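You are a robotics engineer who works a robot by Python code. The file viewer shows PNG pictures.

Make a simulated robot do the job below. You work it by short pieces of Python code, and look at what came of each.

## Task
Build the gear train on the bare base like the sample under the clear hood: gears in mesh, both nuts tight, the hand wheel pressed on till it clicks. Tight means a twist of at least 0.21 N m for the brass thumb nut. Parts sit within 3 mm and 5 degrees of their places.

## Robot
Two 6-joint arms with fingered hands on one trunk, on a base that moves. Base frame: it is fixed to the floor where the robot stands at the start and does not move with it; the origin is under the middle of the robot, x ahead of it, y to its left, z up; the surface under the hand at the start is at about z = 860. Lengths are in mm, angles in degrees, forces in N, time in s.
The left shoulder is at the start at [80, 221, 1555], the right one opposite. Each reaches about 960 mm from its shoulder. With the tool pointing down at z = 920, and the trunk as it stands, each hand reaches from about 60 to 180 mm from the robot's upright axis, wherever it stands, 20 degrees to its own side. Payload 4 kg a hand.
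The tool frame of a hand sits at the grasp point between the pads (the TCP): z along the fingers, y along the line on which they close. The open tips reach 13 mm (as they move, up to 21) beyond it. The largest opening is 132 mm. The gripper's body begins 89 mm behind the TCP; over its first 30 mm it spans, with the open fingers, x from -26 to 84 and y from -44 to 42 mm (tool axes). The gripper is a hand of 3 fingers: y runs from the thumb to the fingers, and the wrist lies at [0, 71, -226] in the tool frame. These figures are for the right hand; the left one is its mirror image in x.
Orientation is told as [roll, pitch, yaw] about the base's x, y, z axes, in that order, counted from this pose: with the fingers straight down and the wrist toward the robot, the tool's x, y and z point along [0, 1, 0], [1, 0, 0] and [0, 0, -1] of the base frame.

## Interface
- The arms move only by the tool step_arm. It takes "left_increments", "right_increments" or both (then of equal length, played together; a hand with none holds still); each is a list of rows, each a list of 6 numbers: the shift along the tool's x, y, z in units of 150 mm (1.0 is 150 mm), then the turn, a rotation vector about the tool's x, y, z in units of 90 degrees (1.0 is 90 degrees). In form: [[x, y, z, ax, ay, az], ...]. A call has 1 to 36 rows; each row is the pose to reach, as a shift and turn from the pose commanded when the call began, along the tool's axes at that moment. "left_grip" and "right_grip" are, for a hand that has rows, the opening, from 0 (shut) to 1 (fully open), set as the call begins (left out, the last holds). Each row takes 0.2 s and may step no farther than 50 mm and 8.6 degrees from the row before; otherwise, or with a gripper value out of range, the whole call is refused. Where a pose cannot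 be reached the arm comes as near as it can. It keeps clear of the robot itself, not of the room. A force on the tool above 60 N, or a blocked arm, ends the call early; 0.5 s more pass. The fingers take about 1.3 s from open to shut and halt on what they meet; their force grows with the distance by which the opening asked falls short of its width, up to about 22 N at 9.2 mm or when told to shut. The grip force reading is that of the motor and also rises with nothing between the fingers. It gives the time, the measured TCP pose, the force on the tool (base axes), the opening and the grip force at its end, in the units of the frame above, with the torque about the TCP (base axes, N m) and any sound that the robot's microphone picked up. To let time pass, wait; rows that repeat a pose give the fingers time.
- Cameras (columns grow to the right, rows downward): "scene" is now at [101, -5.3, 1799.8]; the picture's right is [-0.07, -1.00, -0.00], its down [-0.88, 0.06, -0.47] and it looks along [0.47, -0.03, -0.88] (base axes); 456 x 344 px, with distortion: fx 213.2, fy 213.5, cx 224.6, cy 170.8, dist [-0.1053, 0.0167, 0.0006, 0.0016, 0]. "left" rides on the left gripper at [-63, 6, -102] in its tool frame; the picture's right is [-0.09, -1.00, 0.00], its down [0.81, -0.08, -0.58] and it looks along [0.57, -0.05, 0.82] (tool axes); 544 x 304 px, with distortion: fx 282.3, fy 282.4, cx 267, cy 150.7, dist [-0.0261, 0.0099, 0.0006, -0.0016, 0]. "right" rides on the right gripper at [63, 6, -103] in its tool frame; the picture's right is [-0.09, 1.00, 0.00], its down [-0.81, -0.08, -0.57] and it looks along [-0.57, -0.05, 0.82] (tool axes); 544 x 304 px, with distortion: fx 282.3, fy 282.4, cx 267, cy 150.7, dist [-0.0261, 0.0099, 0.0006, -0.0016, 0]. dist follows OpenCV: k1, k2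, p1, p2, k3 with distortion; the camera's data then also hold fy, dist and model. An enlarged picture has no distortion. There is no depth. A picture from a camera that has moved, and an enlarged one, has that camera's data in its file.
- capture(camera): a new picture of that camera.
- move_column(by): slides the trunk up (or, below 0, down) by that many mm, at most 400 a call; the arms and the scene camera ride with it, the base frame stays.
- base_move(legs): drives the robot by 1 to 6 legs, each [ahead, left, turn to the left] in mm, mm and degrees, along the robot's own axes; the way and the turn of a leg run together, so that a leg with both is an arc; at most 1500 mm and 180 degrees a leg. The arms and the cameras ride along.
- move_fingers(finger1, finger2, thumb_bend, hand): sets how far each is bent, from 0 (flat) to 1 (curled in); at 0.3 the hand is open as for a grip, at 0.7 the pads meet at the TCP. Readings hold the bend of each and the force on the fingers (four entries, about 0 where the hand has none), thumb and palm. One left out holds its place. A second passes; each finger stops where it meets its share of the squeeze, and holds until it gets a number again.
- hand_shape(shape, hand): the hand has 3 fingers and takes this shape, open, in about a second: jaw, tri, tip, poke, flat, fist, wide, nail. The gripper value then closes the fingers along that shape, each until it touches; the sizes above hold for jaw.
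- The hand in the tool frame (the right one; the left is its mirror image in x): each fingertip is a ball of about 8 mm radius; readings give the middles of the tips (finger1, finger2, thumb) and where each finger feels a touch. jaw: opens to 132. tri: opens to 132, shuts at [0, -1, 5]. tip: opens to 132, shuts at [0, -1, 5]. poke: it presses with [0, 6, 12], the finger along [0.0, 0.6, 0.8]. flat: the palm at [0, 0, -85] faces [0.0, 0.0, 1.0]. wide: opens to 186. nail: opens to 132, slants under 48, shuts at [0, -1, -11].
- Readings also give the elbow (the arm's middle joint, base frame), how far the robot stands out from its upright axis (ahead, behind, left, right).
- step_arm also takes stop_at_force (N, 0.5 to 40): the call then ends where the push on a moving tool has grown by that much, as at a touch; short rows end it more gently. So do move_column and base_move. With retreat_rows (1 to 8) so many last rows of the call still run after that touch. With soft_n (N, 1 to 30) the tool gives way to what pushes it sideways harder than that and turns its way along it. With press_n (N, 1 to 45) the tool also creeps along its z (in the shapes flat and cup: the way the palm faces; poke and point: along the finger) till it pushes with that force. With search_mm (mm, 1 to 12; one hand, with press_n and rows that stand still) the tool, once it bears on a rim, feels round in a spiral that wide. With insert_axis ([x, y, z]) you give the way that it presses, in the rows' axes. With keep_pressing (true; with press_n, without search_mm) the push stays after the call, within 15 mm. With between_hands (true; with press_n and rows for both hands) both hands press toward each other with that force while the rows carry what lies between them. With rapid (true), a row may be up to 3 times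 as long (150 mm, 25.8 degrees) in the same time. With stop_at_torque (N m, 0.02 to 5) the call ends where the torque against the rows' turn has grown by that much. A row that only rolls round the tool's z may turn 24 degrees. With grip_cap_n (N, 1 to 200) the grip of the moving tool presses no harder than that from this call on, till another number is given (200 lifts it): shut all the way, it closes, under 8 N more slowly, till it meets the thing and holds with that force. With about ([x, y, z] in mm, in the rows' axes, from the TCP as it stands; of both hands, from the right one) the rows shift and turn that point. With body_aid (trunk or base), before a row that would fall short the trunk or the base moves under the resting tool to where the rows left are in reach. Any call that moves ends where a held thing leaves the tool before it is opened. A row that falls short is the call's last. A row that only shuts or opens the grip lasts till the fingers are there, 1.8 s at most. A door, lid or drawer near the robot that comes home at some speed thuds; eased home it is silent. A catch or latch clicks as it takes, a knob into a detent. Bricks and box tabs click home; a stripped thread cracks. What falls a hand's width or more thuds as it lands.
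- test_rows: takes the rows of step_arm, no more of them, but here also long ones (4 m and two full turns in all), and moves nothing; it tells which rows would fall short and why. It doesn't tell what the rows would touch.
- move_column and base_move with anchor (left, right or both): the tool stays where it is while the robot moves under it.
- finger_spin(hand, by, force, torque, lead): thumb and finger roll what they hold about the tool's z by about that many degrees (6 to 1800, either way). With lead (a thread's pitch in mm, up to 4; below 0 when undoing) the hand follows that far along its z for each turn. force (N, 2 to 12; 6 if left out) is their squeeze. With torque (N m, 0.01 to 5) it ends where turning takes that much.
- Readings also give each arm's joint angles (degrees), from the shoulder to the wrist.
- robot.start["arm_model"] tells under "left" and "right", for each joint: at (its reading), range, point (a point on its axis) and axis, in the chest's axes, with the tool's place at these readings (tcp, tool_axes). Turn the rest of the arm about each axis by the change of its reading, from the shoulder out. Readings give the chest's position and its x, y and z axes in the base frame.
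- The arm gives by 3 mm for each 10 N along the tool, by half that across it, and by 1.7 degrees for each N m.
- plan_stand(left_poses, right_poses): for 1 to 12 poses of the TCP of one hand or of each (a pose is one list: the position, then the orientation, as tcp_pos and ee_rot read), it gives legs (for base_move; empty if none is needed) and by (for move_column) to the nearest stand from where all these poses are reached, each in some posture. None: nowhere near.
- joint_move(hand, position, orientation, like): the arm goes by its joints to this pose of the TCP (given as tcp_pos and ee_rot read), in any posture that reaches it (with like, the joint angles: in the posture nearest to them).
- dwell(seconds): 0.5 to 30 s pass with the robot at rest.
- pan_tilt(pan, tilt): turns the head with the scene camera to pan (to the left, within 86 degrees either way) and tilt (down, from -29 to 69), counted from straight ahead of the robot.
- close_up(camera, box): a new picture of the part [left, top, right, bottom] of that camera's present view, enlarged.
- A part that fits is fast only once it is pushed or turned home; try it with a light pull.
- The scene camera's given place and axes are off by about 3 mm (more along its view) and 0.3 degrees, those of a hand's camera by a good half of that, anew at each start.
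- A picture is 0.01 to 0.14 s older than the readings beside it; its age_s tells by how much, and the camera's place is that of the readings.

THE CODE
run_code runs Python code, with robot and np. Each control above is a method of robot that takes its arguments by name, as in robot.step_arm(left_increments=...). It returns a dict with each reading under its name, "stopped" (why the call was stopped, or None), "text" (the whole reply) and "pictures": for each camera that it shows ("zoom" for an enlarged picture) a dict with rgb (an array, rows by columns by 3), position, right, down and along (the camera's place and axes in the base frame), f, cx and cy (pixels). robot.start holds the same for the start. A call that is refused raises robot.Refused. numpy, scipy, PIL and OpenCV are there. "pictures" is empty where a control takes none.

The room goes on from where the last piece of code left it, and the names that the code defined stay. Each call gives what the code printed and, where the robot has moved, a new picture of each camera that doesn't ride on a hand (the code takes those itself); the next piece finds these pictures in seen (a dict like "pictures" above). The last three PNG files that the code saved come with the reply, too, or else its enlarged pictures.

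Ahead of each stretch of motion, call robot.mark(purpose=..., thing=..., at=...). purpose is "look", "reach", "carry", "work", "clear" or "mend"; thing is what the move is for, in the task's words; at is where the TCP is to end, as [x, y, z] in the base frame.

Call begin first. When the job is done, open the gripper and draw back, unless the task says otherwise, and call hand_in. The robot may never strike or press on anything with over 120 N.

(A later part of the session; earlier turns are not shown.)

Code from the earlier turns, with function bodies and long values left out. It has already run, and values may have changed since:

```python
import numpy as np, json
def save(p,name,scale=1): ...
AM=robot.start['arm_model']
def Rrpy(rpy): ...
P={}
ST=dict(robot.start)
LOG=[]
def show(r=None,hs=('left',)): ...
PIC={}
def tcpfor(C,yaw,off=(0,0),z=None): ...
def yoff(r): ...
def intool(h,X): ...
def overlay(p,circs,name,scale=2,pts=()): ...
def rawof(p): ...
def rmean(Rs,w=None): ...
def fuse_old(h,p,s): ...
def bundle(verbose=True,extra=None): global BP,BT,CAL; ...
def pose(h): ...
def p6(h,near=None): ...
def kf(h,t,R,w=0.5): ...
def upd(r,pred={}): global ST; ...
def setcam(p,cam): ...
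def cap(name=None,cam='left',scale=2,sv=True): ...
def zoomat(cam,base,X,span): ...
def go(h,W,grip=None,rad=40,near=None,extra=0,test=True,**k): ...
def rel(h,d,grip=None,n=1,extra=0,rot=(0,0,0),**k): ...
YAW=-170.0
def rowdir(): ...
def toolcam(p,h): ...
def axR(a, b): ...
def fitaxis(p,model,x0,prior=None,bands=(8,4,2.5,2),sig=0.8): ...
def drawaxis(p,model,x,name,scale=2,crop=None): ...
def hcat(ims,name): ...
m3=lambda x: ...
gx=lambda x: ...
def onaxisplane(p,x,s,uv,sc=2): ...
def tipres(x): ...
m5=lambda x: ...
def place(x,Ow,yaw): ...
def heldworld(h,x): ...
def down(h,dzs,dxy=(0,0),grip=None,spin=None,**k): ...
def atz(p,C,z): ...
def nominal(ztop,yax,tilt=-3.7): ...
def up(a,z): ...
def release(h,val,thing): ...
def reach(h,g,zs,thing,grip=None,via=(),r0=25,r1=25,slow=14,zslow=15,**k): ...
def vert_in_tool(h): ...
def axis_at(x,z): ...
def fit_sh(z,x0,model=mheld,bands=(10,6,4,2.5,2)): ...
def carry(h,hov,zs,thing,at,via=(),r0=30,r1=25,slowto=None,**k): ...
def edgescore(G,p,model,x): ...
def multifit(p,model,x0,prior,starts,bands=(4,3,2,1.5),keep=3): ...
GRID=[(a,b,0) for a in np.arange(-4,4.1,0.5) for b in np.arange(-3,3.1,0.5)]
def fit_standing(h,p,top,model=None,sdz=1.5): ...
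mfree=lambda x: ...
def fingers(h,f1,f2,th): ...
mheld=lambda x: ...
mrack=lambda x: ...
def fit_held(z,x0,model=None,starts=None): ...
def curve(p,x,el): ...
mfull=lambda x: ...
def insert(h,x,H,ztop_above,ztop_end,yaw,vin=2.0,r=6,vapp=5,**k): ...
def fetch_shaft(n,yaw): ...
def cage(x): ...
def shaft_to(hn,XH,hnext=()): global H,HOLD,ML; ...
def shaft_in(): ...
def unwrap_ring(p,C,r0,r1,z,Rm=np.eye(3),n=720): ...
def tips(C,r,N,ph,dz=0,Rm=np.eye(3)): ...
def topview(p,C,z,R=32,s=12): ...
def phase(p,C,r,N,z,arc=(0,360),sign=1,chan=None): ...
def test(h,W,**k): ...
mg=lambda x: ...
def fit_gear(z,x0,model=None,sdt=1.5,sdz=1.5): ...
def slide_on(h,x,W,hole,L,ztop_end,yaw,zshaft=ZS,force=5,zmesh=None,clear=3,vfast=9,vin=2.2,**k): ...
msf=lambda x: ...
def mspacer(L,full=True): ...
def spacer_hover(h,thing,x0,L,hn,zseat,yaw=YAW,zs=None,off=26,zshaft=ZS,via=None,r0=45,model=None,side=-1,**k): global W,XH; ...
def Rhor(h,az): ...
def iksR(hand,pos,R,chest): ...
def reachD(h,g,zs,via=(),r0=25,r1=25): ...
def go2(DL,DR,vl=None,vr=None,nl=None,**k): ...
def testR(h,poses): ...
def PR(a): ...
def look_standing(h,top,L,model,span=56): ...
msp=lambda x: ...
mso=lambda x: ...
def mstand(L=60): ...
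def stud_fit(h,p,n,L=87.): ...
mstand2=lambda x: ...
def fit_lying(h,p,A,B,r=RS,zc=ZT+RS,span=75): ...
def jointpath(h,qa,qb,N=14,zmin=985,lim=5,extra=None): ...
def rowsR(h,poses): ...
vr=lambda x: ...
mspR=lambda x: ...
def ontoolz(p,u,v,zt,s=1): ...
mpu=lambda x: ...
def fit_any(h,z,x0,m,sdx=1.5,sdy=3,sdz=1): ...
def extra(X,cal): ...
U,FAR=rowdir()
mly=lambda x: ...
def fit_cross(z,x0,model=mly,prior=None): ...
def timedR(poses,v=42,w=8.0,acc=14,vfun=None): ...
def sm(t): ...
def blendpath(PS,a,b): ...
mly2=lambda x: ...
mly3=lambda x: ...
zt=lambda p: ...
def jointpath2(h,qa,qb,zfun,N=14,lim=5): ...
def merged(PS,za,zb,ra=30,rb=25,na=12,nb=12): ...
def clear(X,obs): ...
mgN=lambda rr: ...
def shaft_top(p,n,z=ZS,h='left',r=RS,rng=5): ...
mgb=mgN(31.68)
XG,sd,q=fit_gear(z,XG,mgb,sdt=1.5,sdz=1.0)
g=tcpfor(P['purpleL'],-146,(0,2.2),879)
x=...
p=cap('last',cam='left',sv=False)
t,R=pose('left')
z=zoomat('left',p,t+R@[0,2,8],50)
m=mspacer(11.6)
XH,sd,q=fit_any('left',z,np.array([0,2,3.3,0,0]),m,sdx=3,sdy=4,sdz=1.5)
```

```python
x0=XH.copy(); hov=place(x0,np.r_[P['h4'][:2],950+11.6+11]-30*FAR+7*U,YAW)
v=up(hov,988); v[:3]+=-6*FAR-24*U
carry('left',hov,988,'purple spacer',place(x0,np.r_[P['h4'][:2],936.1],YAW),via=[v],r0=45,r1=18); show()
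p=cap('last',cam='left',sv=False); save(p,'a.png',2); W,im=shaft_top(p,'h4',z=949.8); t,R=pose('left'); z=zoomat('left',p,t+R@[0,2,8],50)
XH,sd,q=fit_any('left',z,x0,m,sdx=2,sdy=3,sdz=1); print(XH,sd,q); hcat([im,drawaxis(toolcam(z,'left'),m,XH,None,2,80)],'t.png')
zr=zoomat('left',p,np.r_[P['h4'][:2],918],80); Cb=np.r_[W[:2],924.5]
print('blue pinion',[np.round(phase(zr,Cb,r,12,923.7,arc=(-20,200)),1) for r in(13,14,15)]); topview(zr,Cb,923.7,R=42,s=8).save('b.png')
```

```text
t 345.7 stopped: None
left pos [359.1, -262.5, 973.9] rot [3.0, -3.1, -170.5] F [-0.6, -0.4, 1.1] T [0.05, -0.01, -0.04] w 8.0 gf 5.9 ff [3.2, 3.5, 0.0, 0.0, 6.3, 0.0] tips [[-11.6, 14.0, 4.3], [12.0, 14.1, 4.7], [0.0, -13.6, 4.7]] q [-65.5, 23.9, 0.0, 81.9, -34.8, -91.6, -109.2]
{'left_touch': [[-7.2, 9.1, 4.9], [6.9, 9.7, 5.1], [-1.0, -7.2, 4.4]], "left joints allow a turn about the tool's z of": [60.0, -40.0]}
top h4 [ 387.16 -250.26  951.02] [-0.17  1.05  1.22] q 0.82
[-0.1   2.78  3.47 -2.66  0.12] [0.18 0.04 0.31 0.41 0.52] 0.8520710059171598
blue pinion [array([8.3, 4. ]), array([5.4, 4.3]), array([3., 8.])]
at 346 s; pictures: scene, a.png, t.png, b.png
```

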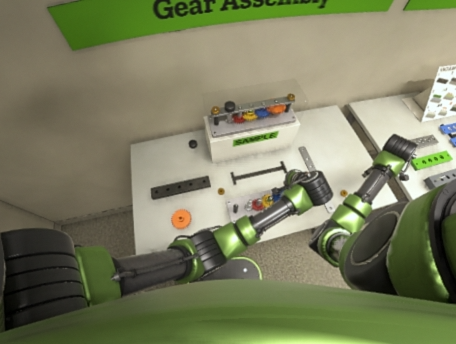

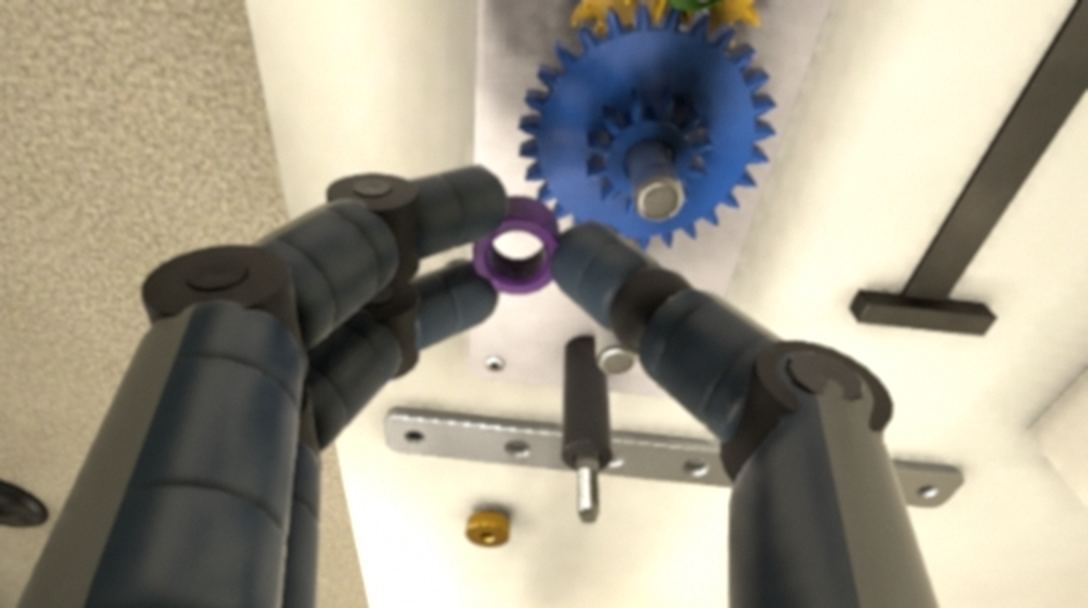

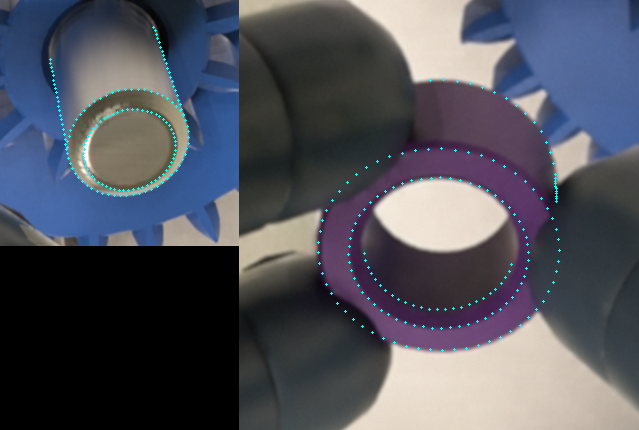

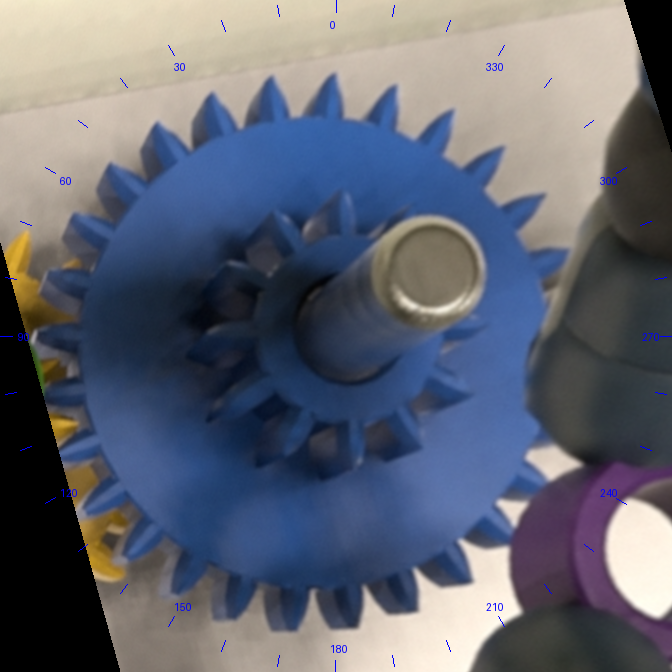

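```python
a_,b_=vert_in_tool('left'); O=intool('left',np.r_[P['h4'][:2],924.5])
mm=lambda x:[('ring',0,11.65,90,290),('ring',11.42,31.68,70,330)]
x,sd,q=multifit(toolcam(zr,'left'),mm,np.r_[O,a_,b_],lambda x:[(x[3]-a_)/.5,(x[4]-b_)/.5,(x[2]-O[2])/5],GRID); print(heldworld('left',x),sd,q)
drawaxis(toolcam(zr,'left'),mm,x,'t.png',2); print(pose('left')[0],ST['left_tcp_pos'])
Cb=heldworld('left',x)[0]
print('blue pinion',[np.round(phase(zr,Cb,r,12,Cb[2]-0.8,arc=(-20,270)),1) for r in(13,14,15)],'wheel',[np.round(phase(zr,Cb,r,28,Cb[2]-12.2,arc=(-60,60),chan=(-1,0,1)),1) for r in(34,35,36)])
```

```text
(array([ 387.88, -251.44,  924.02]), array([-0., -0., -1.])) [0.12 0.13 0.43 0.36 0.34] 0.7763157894736842
[ 359.76 -262.48  974.21] [359.1, -262.5, 973.9]
blue pinion [array([5.3, 4.4]), array([6.1, 5.7]), array([5.6, 9.2])] wheel [array([ 9.1, 29.2]), array([ 9.1, 28. ]), array([ 9.1, 23.7])]
at 346 s; pictures: t.png
```

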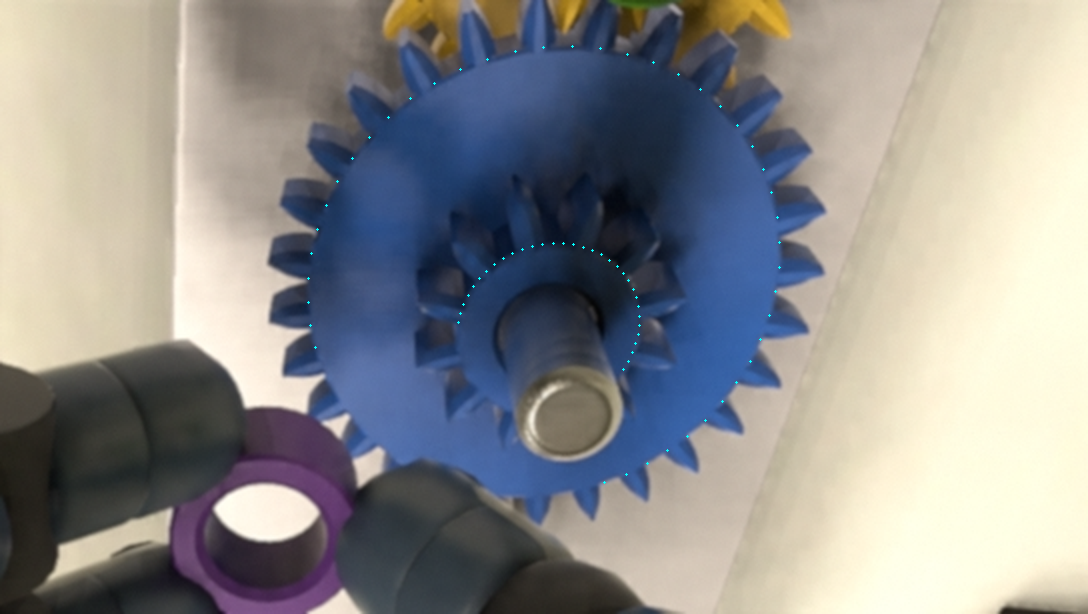

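```python
W=np.array([387.6,-251.0,950])
r=slide_on('left',XH,W,np.array([387.8,-251.3]),11.6,936.1,YAW,zshaft=950,force=4,clear=4); show()
print('top now',heldworld('left',XH)[0])
p=cap('last',cam='left',sv=False); save(p,'a.png',2)
```

```text
t 349.7 stopped: None
left pos [391.3, -250.7, 940.9] rot [2.9, 0.3, -170.1] F [0.9, 0.4, 2.2] T [-0.01, -0.01, -0.02] w 8.1 gf 6.1 ff [3.8, 3.7, 0.1, 0.0, 7.2, 0.1] tips [[-11.6, 14.0, 4.3], [12.0, 14.1, 4.7], [0.0, -13.6, 4.7]] q [-63.4, 23.5, 0.0, 76.3, -37.7, -84.9, -107.1]
{'left_touch': [[-8.6, 9.0, 4.8], [6.9, 10.5, 4.6], [-0.8, -7.4, 5.2]], "left joints allow a turn about the tool's z of": [60.0, -60.0]}
top now [ 388.13 -251.2   936.72]
at 350 s; pictures: scene, a.png
```

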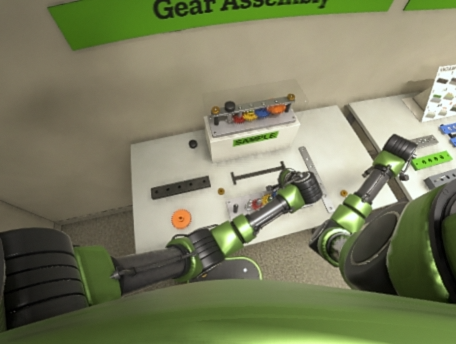

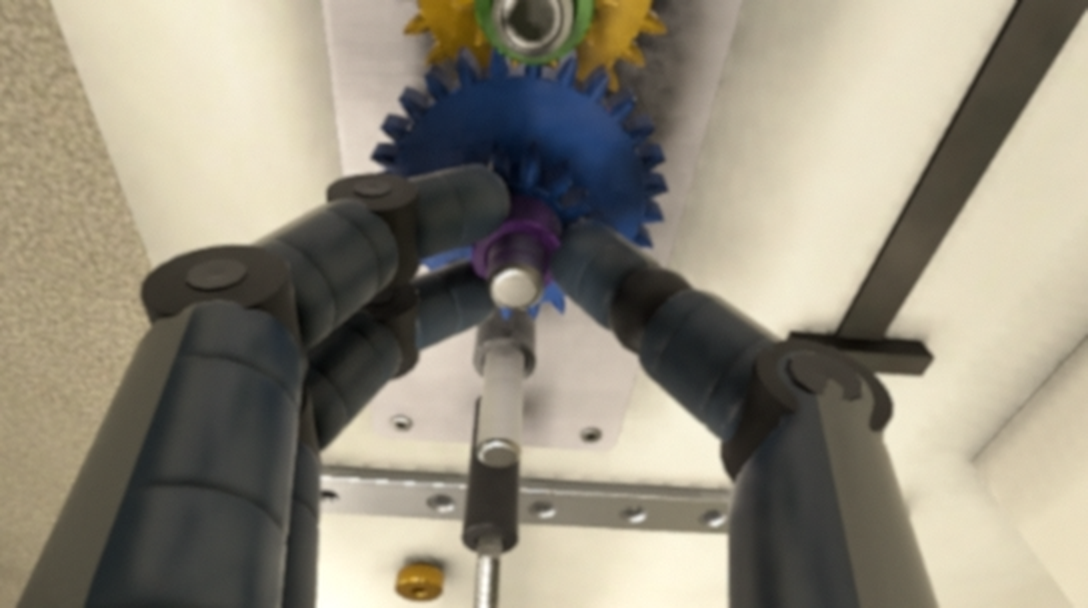

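```python
ch=ST['chest position']
for yaw in(-170,-155,-140,-125,-110):
    print(yaw,[iksR('left',np.r_[P['orange'][:2],zz],Rrpy([0,0,yaw]),ch)[:1] for zz in(887,940,1000)])
print(np.array(AM['left']['range']).tolist())
```

```text
-170 [[[-21, -27, 121, -23, -61, -143]], [[-21, -27, 130, -21, -69, -147]], [[-21, -25, 139, -20, -79, -151]]]
-155 [[[-25, -25, 120, -32, -70, -125]], [[-25, -25, 129, -30, -78, -130]], [[-25, -23, 138, -30, -87, -136]]]
-140 [[[-28, -23, 119, -37, -80, -111]], [[-28, -22, 127, -36, -88, -117]], [[-28, -20, 136, -37, -97, -123]]]
-125 [[[-29, -20, 117, -40, -91, -99]], [[-29, -19, 125, -40, -98, -105]], [[-29, -17, 133, -42, -106, -112]]]
-110 [[[-29, -17, 114, -40, -101, -88]], [[-29, -16, 123, -42, -108, -94]], []]
[[-107.0, 107.0], [-66.0, 124.0], [0.0, 0.0], [2.0, 147.0], [-164.0, 164.0], [-115.0, 115.0], [-172.0, 172.0]]
at 350 s; pictures: none, as the robot has not moved
```

```python
robot.mark(purpose='clear',thing='purple spacer',at=[float(v) for v in pose('left')[0]])
rel('left',[0,0,-0.8],grip=0.31,extra=2); show()
g=tcpfor(P['orange'],-165,(0,2.0),889.5)
reach('left',g,(1000,950),'orange gear',via=[[355,-40,1000,0,0,-167]],r0=25); show()
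p=cap('last',cam='left',sv=False); t,R=pose('left'); z=zoomat('left',p,t+R@[-6,0,10],84); save(p,'a.png',2)
mgo=lambda x:[('ring',0,7.03,0,354),('ring',1.17,5.95,-80,80),('ring',0,x[5],0,354),('ring',x[6],36.68,135,235)]
a_,b_=vert_in_tool('left'); O=intool('left',P['orange'])
x,sd,q=multifit(toolcam(z,'left'),mgo,np.r_[O,a_,b_,12.3,11.5],lambda x:[(x[3]-a_)/.2,(x[4]-b_)/.2,(x[2]-O[2])/1,(x[5]-12.3)/.5,(x[6]-11.5)/1],GRID); print(x,sd,q,O)
drawaxis(toolcam(z,'left'),mgo,x,'t.png',2)
```

```text
t 351.5 stopped: None
left pos [391.6, -250.4, 940.4] rot [2.9, 0.3, -170.1] F [0.2, 0.5, -0.7] T [-0.01, -0.03, -0.01] w 41.3 gf 0.0 ff [0.0, 0.0, 0.0, 0.0, 0.0, 0.0] tips [[-12.5, 29.0, 5.1], [11.8, 27.7, 5.9], [0.5, -30.0, 4.5]] q [-63.4, 23.4, 0.0, 76.4, -37.7, -84.8, -107.2]
{'left_mean force': [0.17, 0.21, -0.29], 'right_mean force': [0.17, 0.59, 0.04], "left joints allow a turn about the tool's z of": [60.0, -60.0]}
t 355.3 stopped: None
left pos [339.0, 158.3, 888.8] rot [-0.1, -0.2, -165.1] F [-0.4, 0.6, -0.8] T [-0.03, -0.02, 0.0] w 41.3 gf 0.1 ff [0.0, 0.1, 0.1, 0.1, 0.0, 0.0] tips [[-12.5, 29.0, 5.1], [11.8, 27.7, 5.9], [0.5, -30.0, 4.5]] q [-23.2, -27.2, 0.0, 122.0, -26.1, -64.0, -136.8]
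{"left joints allow a turn about the tool's z of": [20.0, -70.0]}
[-1.15  0.97  6.15  0.03 -0.15 12.87 11.64] [0.22 0.05 0.37 0.2  0.2  0.08 0.77] 0.9125 [-0.27  1.01  5.36]
at 355 s; pictures: scene, a.png, t.png
```

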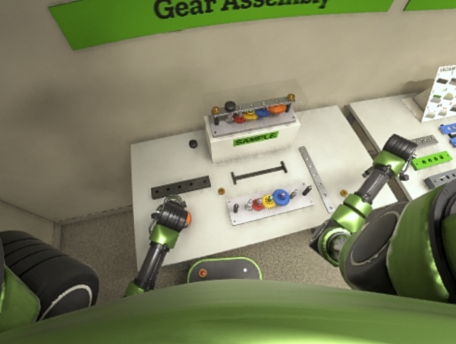

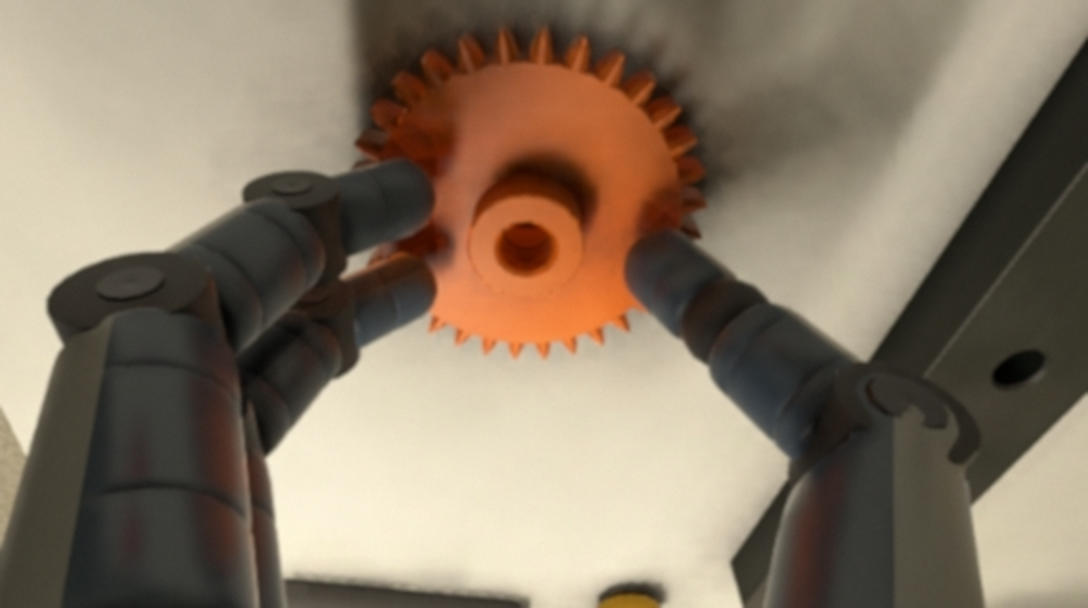

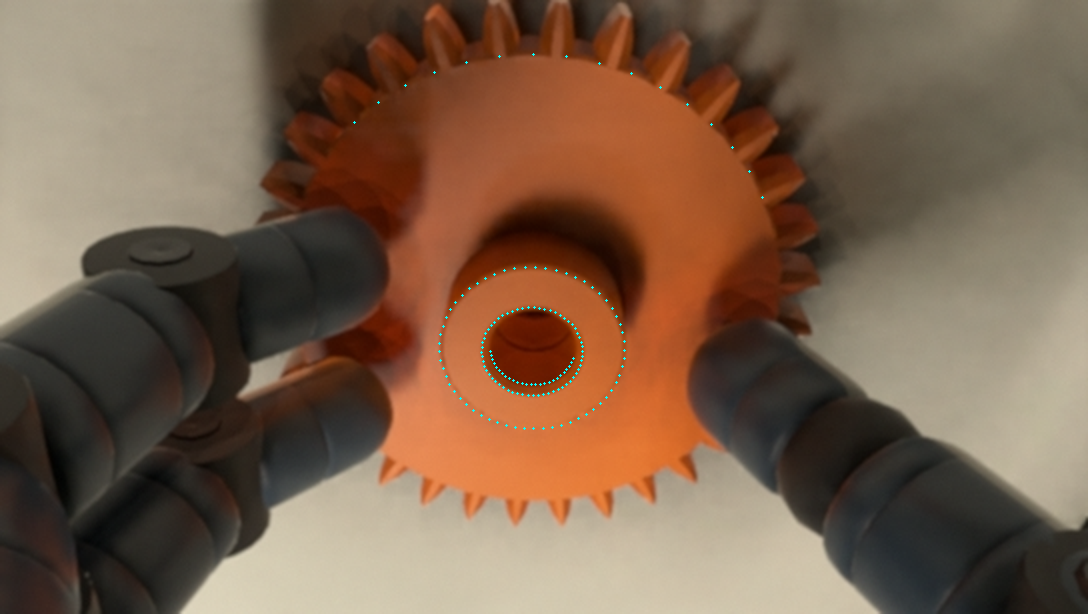

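```python
rel('left',[-1.25,-0.8,3.0],grip=0,grip_cap_n=10,extra=6); show()
robot.mark(purpose='carry',thing='orange gear',at=[397.,-306.,940.])
down('left',[-1.5,-5,-10]); show()
p=cap('last',cam='left',sv=False); t,R=pose('left'); z=zoomat('left',p,t+R@[-6,0,10],84)
mgo2=lambda x:[('ring',0,7.03,0,354),('ring',1.17,5.95,-80,80),('ring',0,12.87,0,354),('ring',11.55,36.68,135,235)]
XG,sd,q=fit_gear(z,np.array([0.1,1.8,3.3,0,0]),mgo2,sdt=3,sdz=1.5); print(XG,sd,q)
drawaxis(toolcam(z,'left'),mgo2,XG,'t.png',2)
```

```text
t 356.9 stopped: None
left pos [338.0, 159.1, 886.5] rot [-0.1, -0.2, -165.0] F [0.5, -1.0, 0.2] T [-0.01, 0.01, 0.01] w 17.7 gf 6.9 ff [2.5, 3.9, 0.0, 0.0, 6.7, 0.1] tips [[-13.0, 16.1, 5.3], [12.0, 14.9, 4.9], [-0.4, -17.9, 4.8]] q [-22.7, -27.2, 0.0, 121.6, -26.0, -63.4, -137.0]
{'left_mean force': [-0.01, -0.04, 0.13], 'left_touch': [[-8.0, 11.7, 5.6], [7.6, 10.3, 6.1], [-0.1, -12.0, 3.7]], 'right_mean force': [-0.23, 0.08, 0.1], "left joints allow a turn about the tool's z of": [20.0, -70.0]}
t 358.0 stopped: None
left pos [338.6, 158.5, 896.3] rot [-0.1, -0.2, -165.0] F [-0.3, 0.2, -1.2] T [-0.01, 0.01, 0.02] w 17.6 gf 10.0 ff [3.6, 4.9, 0.0, 0.1, 8.6, 0.0] tips [[-13.0, 16.1, 5.3], [12.0, 14.9, 4.9], [0.3, -17.4, 2.4]] q [-22.7, -27.3, 0.0, 123.3, -25.6, -64.9, -137.8]
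{'left_touch': [[-7.7, 10.7, 4.7], [7.7, 9.7, 5.1], [-0.2, -12.0, 4.1]], "left joints allow a turn about the tool's z of": [20.0, -70.0]}
[-0.08  0.74  3.61 -1.29 -1.43] [0.15 0.06 0.28 0.66 0.98] 0.925
at 358 s; pictures: scene, t.png
```

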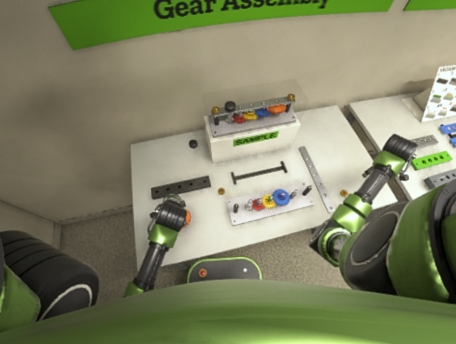

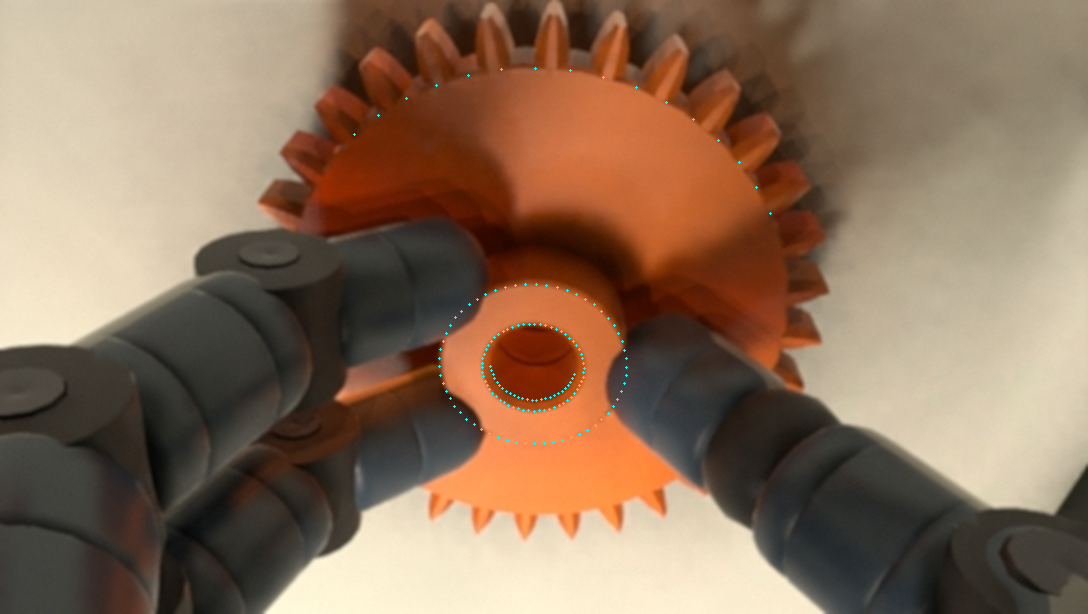

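```python
import time; time.sleep(1.5)
p=cap('last',cam='left',sv=False); t,R=pose('left'); z=zoomat('left',p,t+R@[-6,0,10],84)
X2,sd,q=fit_gear(z,np.array([0.1,1.8,3.3,0,0]),mgo2,sdt=3,sdz=1.5); print(X2,q)
pz=toolcam(z,'left')
ps=[phase(pz,X2,r,32,X2[2]+11.55+dz,arc=(145,230),chan=(1,0,-1)) for r,dz in((38,0.3),(39,0.6),(40,1),(41,1.4))]; print(np.round(ps,1))
ps=[phase(pz,X2,r,32,X2[2]+11.55+dz,arc=(145,230)) for r,dz in((38,0.3),(39,0.6),(40,1),(41,1.4))]; print(np.round(ps,1))
topview(pz,X2,X2[2]+12.3,R=46,s=8).save('t.png')
```

```text
[-0.04  0.74  3.71 -1.24 -1.51] 0.9125
[[ 9.2 11.4]
 [ 9.2 13.4]
 [ 9.3 15.6]
 [ 9.4 16.3]]
[[ 9.3 15.2]
 [ 9.4 21.5]
 [ 9.4 31.9]
 [ 9.4 32.1]]
at 358 s; pictures: t.png
```

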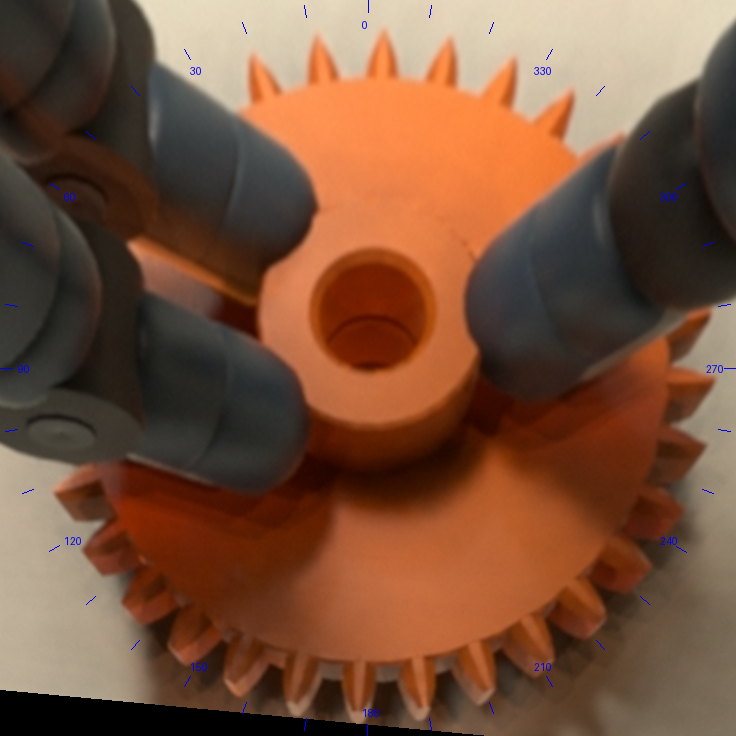

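```python
XG=X2; yaw=-163.7
hov=place(XG,np.r_[P['h5'][:2],950+23.2+9]-55*FAR,yaw)
v=up(hov,1002); v[:3]+=-70*U+4*FAR
carry('left',hov,1002,'orange gear',place(XG,np.r_[P['h5'][:2],936.5],yaw),via=[v],r0=45,r1=30,acc=7); show()
p=cap('last',cam='left',sv=False); save(p,'a.png',2)
if not ST['stopped']:
    W,im=shaft_top(p,'h5',z=949.7); t,R=pose('left'); z=zoomat('left',p,t+R@[-6,0,10],84)
    XG,sd,q=fit_gear(z,XG,mgo2,sdt=1.5,sdz=1.0); print(XG,sd,q); pz=toolcam(z,'left')
    ps=[phase(pz,XG,r,32,XG[2]+11.55+dz,arc=(145,230),chan=(1,0,-1)) for r,dz in((38,0.3),(39,0.6),(40,1),(41,1.4))]; print(np.round(ps,1))
    zr=zoomat('left',p,np.r_[P['h4'][:2],915],80); Cb=np.r_[P['h4'][:2],924.3]
    print('blue pinion',[np.round(phase(zr,Cb,r,12,Cb[2]-0.8,arc=(170,300)),1) for r in(13,14,15)],'wheel',[np.round(phase(zr,Cb,r,28,Cb[2]-12.2,arc=(250,350),chan=(-1,0,1)),1) for r in(34,35,36)])
    hcat([im,drawaxis(pz,mgo2,XG,None,1),topview(zr,Cb,923.5,R=40,s=8)],'t.png')
```

```text
t 362.8 stopped: None
left pos [345.0, -314.8, 985.6] rot [1.1, -1.4, -163.4] F [-0.4, -0.2, -1.5] T [-0.01, 0.0, -0.01] w 17.0 gf 10.2 ff [4.1, 4.9, 0.0, 0.0, 8.7, 0.1] tips [[-13.0, 16.1, 5.3], [12.0, 14.9, 4.9], [0.0, -18.0, 4.4]] q [-70.0, 33.7, 0.0, 67.7, -38.7, -95.8, -98.9]
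{'left_touch': [[-8.2, 10.7, 5.6], [7.6, 10.0, 5.1], [0.8, -12.7, 3.7]], "left joints allow a turn about the tool's z of": [70.0, -40.0]}
top h5 [ 396.78 -305.67  949.46] [-0.07  0.08 -0.24] q 0.65
[-0.51  0.8   3.18 -2.34 -1.76] [0.15 0.06 0.28 0.59 0.85] 0.8625
[[ 9.6 25.7]
 [ 9.5 28.8]
 [ 9.5 28.9]
 [ 9.5 25.5]]
blue pinion [array([2. , 8.9]), array([ 2.5, 10.5]), array([ 2.1, 12.7])] wheel [array([ 7.7, 24.6]), array([ 7.8, 26. ]), array([ 7.8, 25. ])]
at 363 s; pictures: scene, a.png, t.png
```

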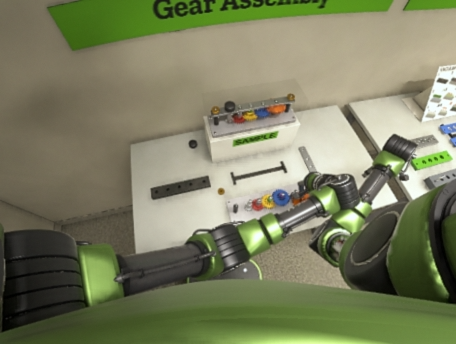

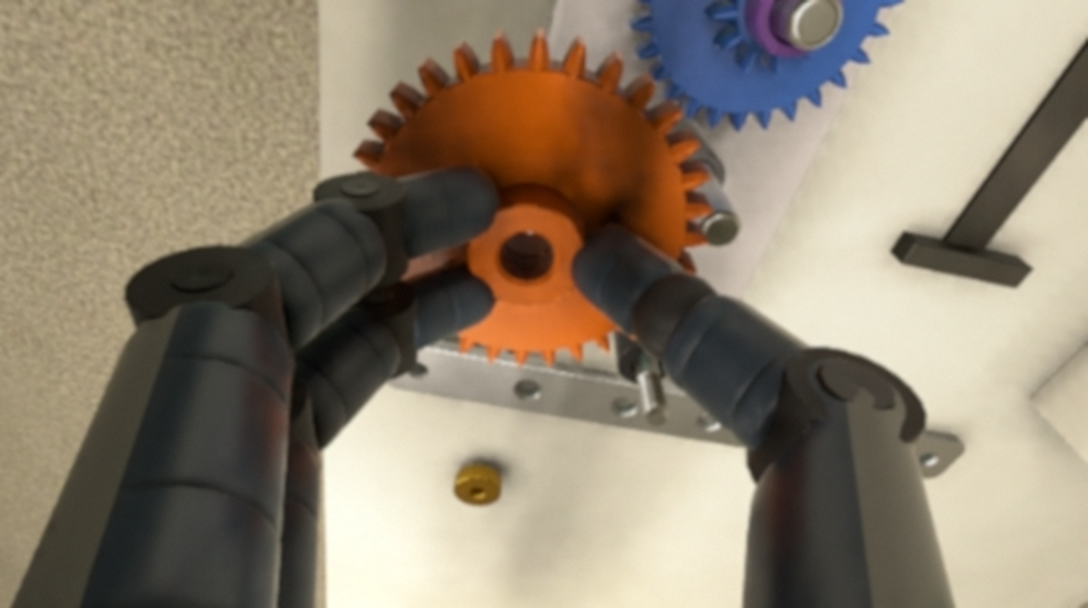

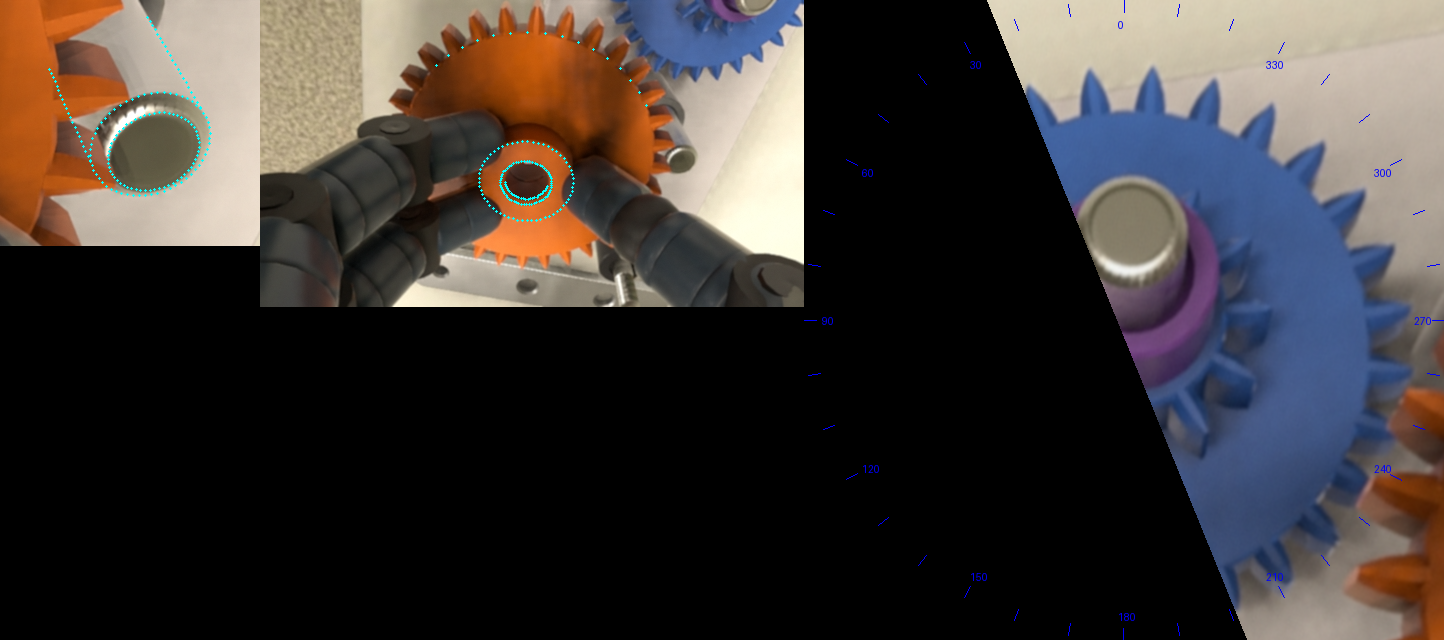

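```python
XG[3]=-1.8
r=slide_on('left',XG,W,P['h5'],23.2,936.5-0.6,-163.1,zshaft=950,force=4,zmesh=951); show()
print('top now',heldworld('left',XG)[0])
p=cap('last',cam='left',sv=False); save(p,'a.png',2)
```

```text
t 368.5 stopped: None
left pos [398.3, -305.5, 940.7] rot [1.6, -1.6, -163.4] F [0.0, 0.3, 2.1] T [0.0, -0.07, 0.0] w 17.3 gf 10.1 ff [5.3, 4.9, 0.0, 0.1, 11.4, 0.0] tips [[-11.5, 15.2, 4.3], [12.1, 14.4, 4.8], [0.0, -18.0, 4.4]] q [-64.8, 35.7, 0.0, 56.7, -37.8, -85.2, -97.2]
{'left_touch': [[-8.1, 10.9, 4.3], [8.0, 10.0, 5.3], [-0.9, -12.8, 4.7]], "left joints allow a turn about the tool's z of": [70.0, -50.0]}
top now [ 397.08 -305.52  936.72]
at 368 s; pictures: scene, a.png
```

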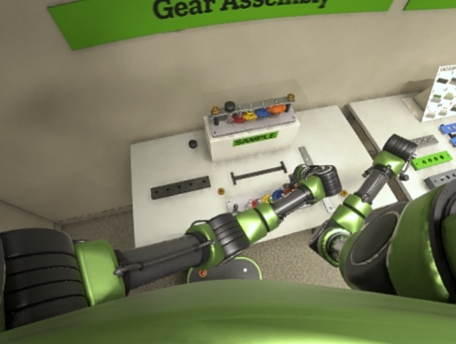

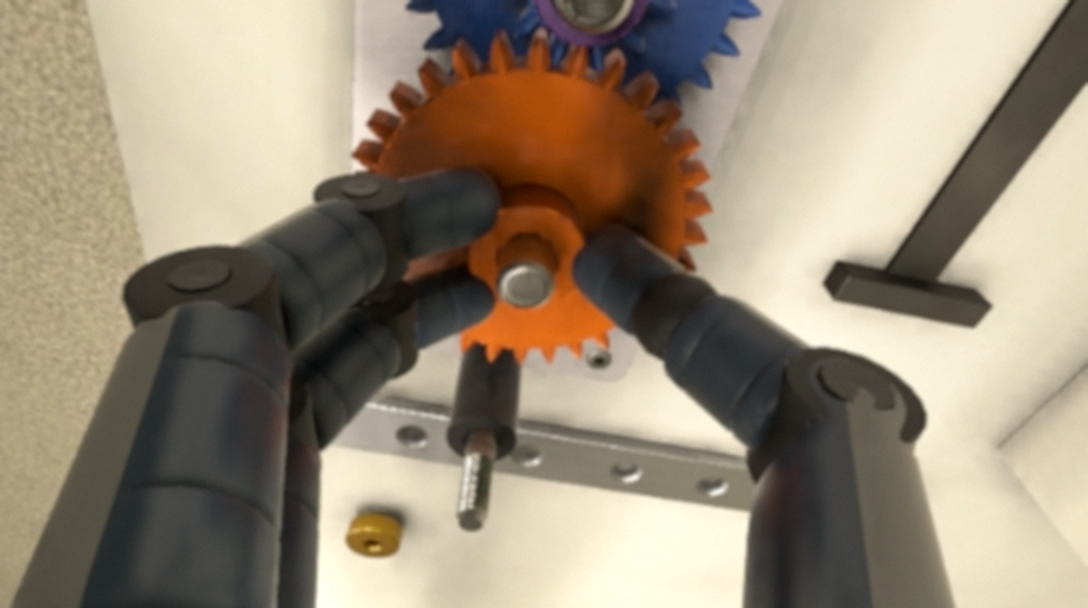

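```python
robot.mark(purpose='clear',thing='orange gear',at=[420.,200.,1000.])
rel('left',[0,0,-0.8],grip=0.31,extra=2)
a=p6('left',-165); go('left',[up(a,1000),[420,200,1000,0,0,-160]],rad=[(25,45)]); show(hs=('left','right')); print(ST['robot x, y, heading'],ST['stands out'])
s=cap('sc',cam='scene',sv=False); z=zoomat('scene',s,[380,-215,920],240); save(z,'a.png',2)
for l in LOG:
    for h in('left','right'):
        if l.get(h+'_shape')=='nail': print(h,l['time_s'],l[h+'_tcp_pos'],l[h+'_grip_width'],l[h+'_fingertips'],l.get(h+'_touch'),l[h+'_contact_force'])
```

```text
t 374.5 stopped: None
left pos [419.1, 201.7, 996.9] rot [0.3, -0.1, -159.9] F [-0.2, 0.2, -0.5] T [-0.05, 0.01, 0.04] w 40.4 gf 0.1 ff [0.0, 0.0, 0.0, 0.0, 0.0, 0.0] tips [[-12.0, 29.2, 4.7], [12.1, 28.0, 4.8], [0.3, -29.5, 4.5]] q [-8.7, -13.3, 0.0, 130.3, -18.0, -81.1, -154.0]
right pos [419.0, -610.8, 998.3] rot [0.3, -0.2, 110.0] F [0.0, 0.2, -0.1] T [-0.04, -0.04, 0.05] w 30.9 gf 0.0 ff [0.0, 0.1, 0.0, 0.0, 0.0, 0.0] tips [[12.7, 24.3, 5.3], [-12.2, 24.0, 4.9], [-0.5, -25.8, 4.5]] q [45.9, 13.3, 0.0, 101.1, -15.7, -77.6, -157.7]
{"left joints allow a turn about the tool's z of": [10.0, -60.0]}
[-4.0, -3.5, -0.1] [486.0, 290.0, 301.0, 677.0]
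right 137.6 [356.0, -64.2, 933.1] 128.8 [[11.7, 67.3, 7.5], [-12.6, 66.5, 6.7], [0.1, -71.6, 5.7]] None [0.4, -1.0, 1.1]
right 140.2 [408.6, 36.7, 899.1] 25.6 [[11.3, 20.6, -10.5], [-12.0, 20.1, -10.5], [-0.8, -20.9, -11.2]] None [0.2, -0.1, -0.4]
right 141.5 [407.3, 37.8, 864.0] 25.6 [[11.3, 20.6, -10.5], [-12.0, 20.1, -10.5], [-0.8, -20.9, -11.2]] None [-0.1, -0.5, 1.3]
right 142.8 [408.3, 38.8, 858.6] 25.6 [[11.3, 20.6, -10.5], [-12.0, 20.1, -10.5], [-0.8, -20.9, -11.2]] None [0.5, 0.6, 0.4]
right 143.7 [407.3, 39.2, 858.5] 25.8 [[11.3, 20.6, -10.5], [-12.0, 20.1, -10.5], [-0.6, -21.0, -13.3]] [None, None, [0.9, -20.1, -1.9]] [-0.1, -1.4, 4.4]
right 146.7 [407.0, 39.1, 858.1] 8.6 [[11.8, 11.2, -11.4], [-11.8, 10.7, -10.5], [-0.4, -12.7, -12.6]] [[12.3, 4.3, -9.0], [-11.1, 4.7, -9.2], [0.3, -5.8, -10.3]] [0.1, -0.7, 2.0]
right 148.2 [407.8, 38.0, 868.4] 0.2 [[12.0, 6.9, -10.5], [-11.9, 5.5, -10.3], [0.1, -8.9, -11.4]] [[13.9, 0.7, -3.7], [-6.9, 0.6, -3.9], [-2.5, -4.7, -0.5]] [0.4, -0.8, 3.1]
right 148.9 [407.8, 38.2, 867.9] 0.2 [[12.6, 5.8, -12.2], [-12.0, 4.7, -12.4], [0.5, -5.6, -13.4]] [None, [-8.6, 1.0, -6.6], [-3.0, -1.9, -6.4]] [0.2, -0.1, 1.4]
right 150.6 [420.8, 54.9, 912.0] 0.2 [[11.7, 4.5, -11.6], [-11.3, 3.4, -11.0], [0.6, -5.1, -13.5]] None [-0.5, 0.3, 0.0]
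at 374 s; pictures: scene, a.png
```

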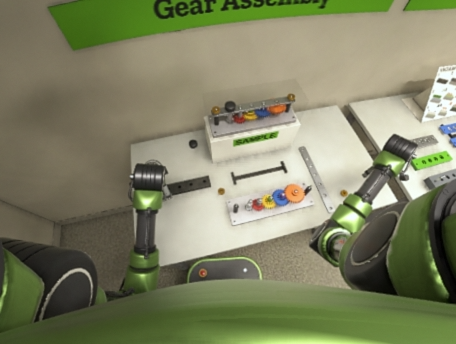

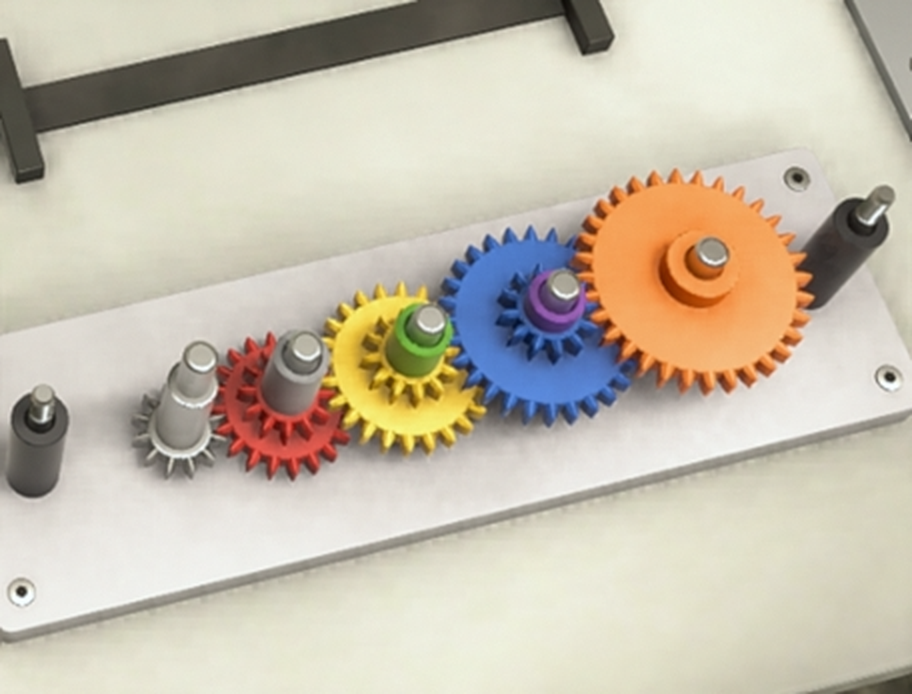

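```python
print([l['robot x, y, heading'] for l in LOG[::15]])
zs_=zoomat('scene',s,[712,-190,1085],200); save(zs_,'a.png',2)
z=zoomat('scene',s,[380,-215,920],240)
overlay(z,[(np.r_[P[n][:2],zz],r) for n,zz,r in[('sL',938,10),('sR',938,10),('h1',936.5,9.7),('h2',936.5,9.74),('h3',936.2,9.74),('h4',936.2,9.74),('h5',936.5,12.9),('h2',949.5,4.5),('h3',949.5,4.5),('h4',949.5,4.5),('h5',949.5,4.5),('h1',965,4.5),('sL',964.8,3),('sR',964.8,3)]],'b.png',3)
zb=zoomat('scene',s,[489,-445,868],260); save(zb,'t.png',2)
```

```text
[[-4.0, -3.5, -0.1], [-4.0, -3.5, -0.1], [-4.0, -3.5, -0.1], [-4.0, -3.5, -0.1], [-4.0, -3.5, -0.1], [-4.0, -3.5, -0.1], [-4.0, -3.5, -0.1], [-4.0, -3.5, -0.1], [-4.0, -3.5, -0.1], [-4.0, -3.5, -0.1]]
at 374 s; pictures: a.png, b.png, t.png
```

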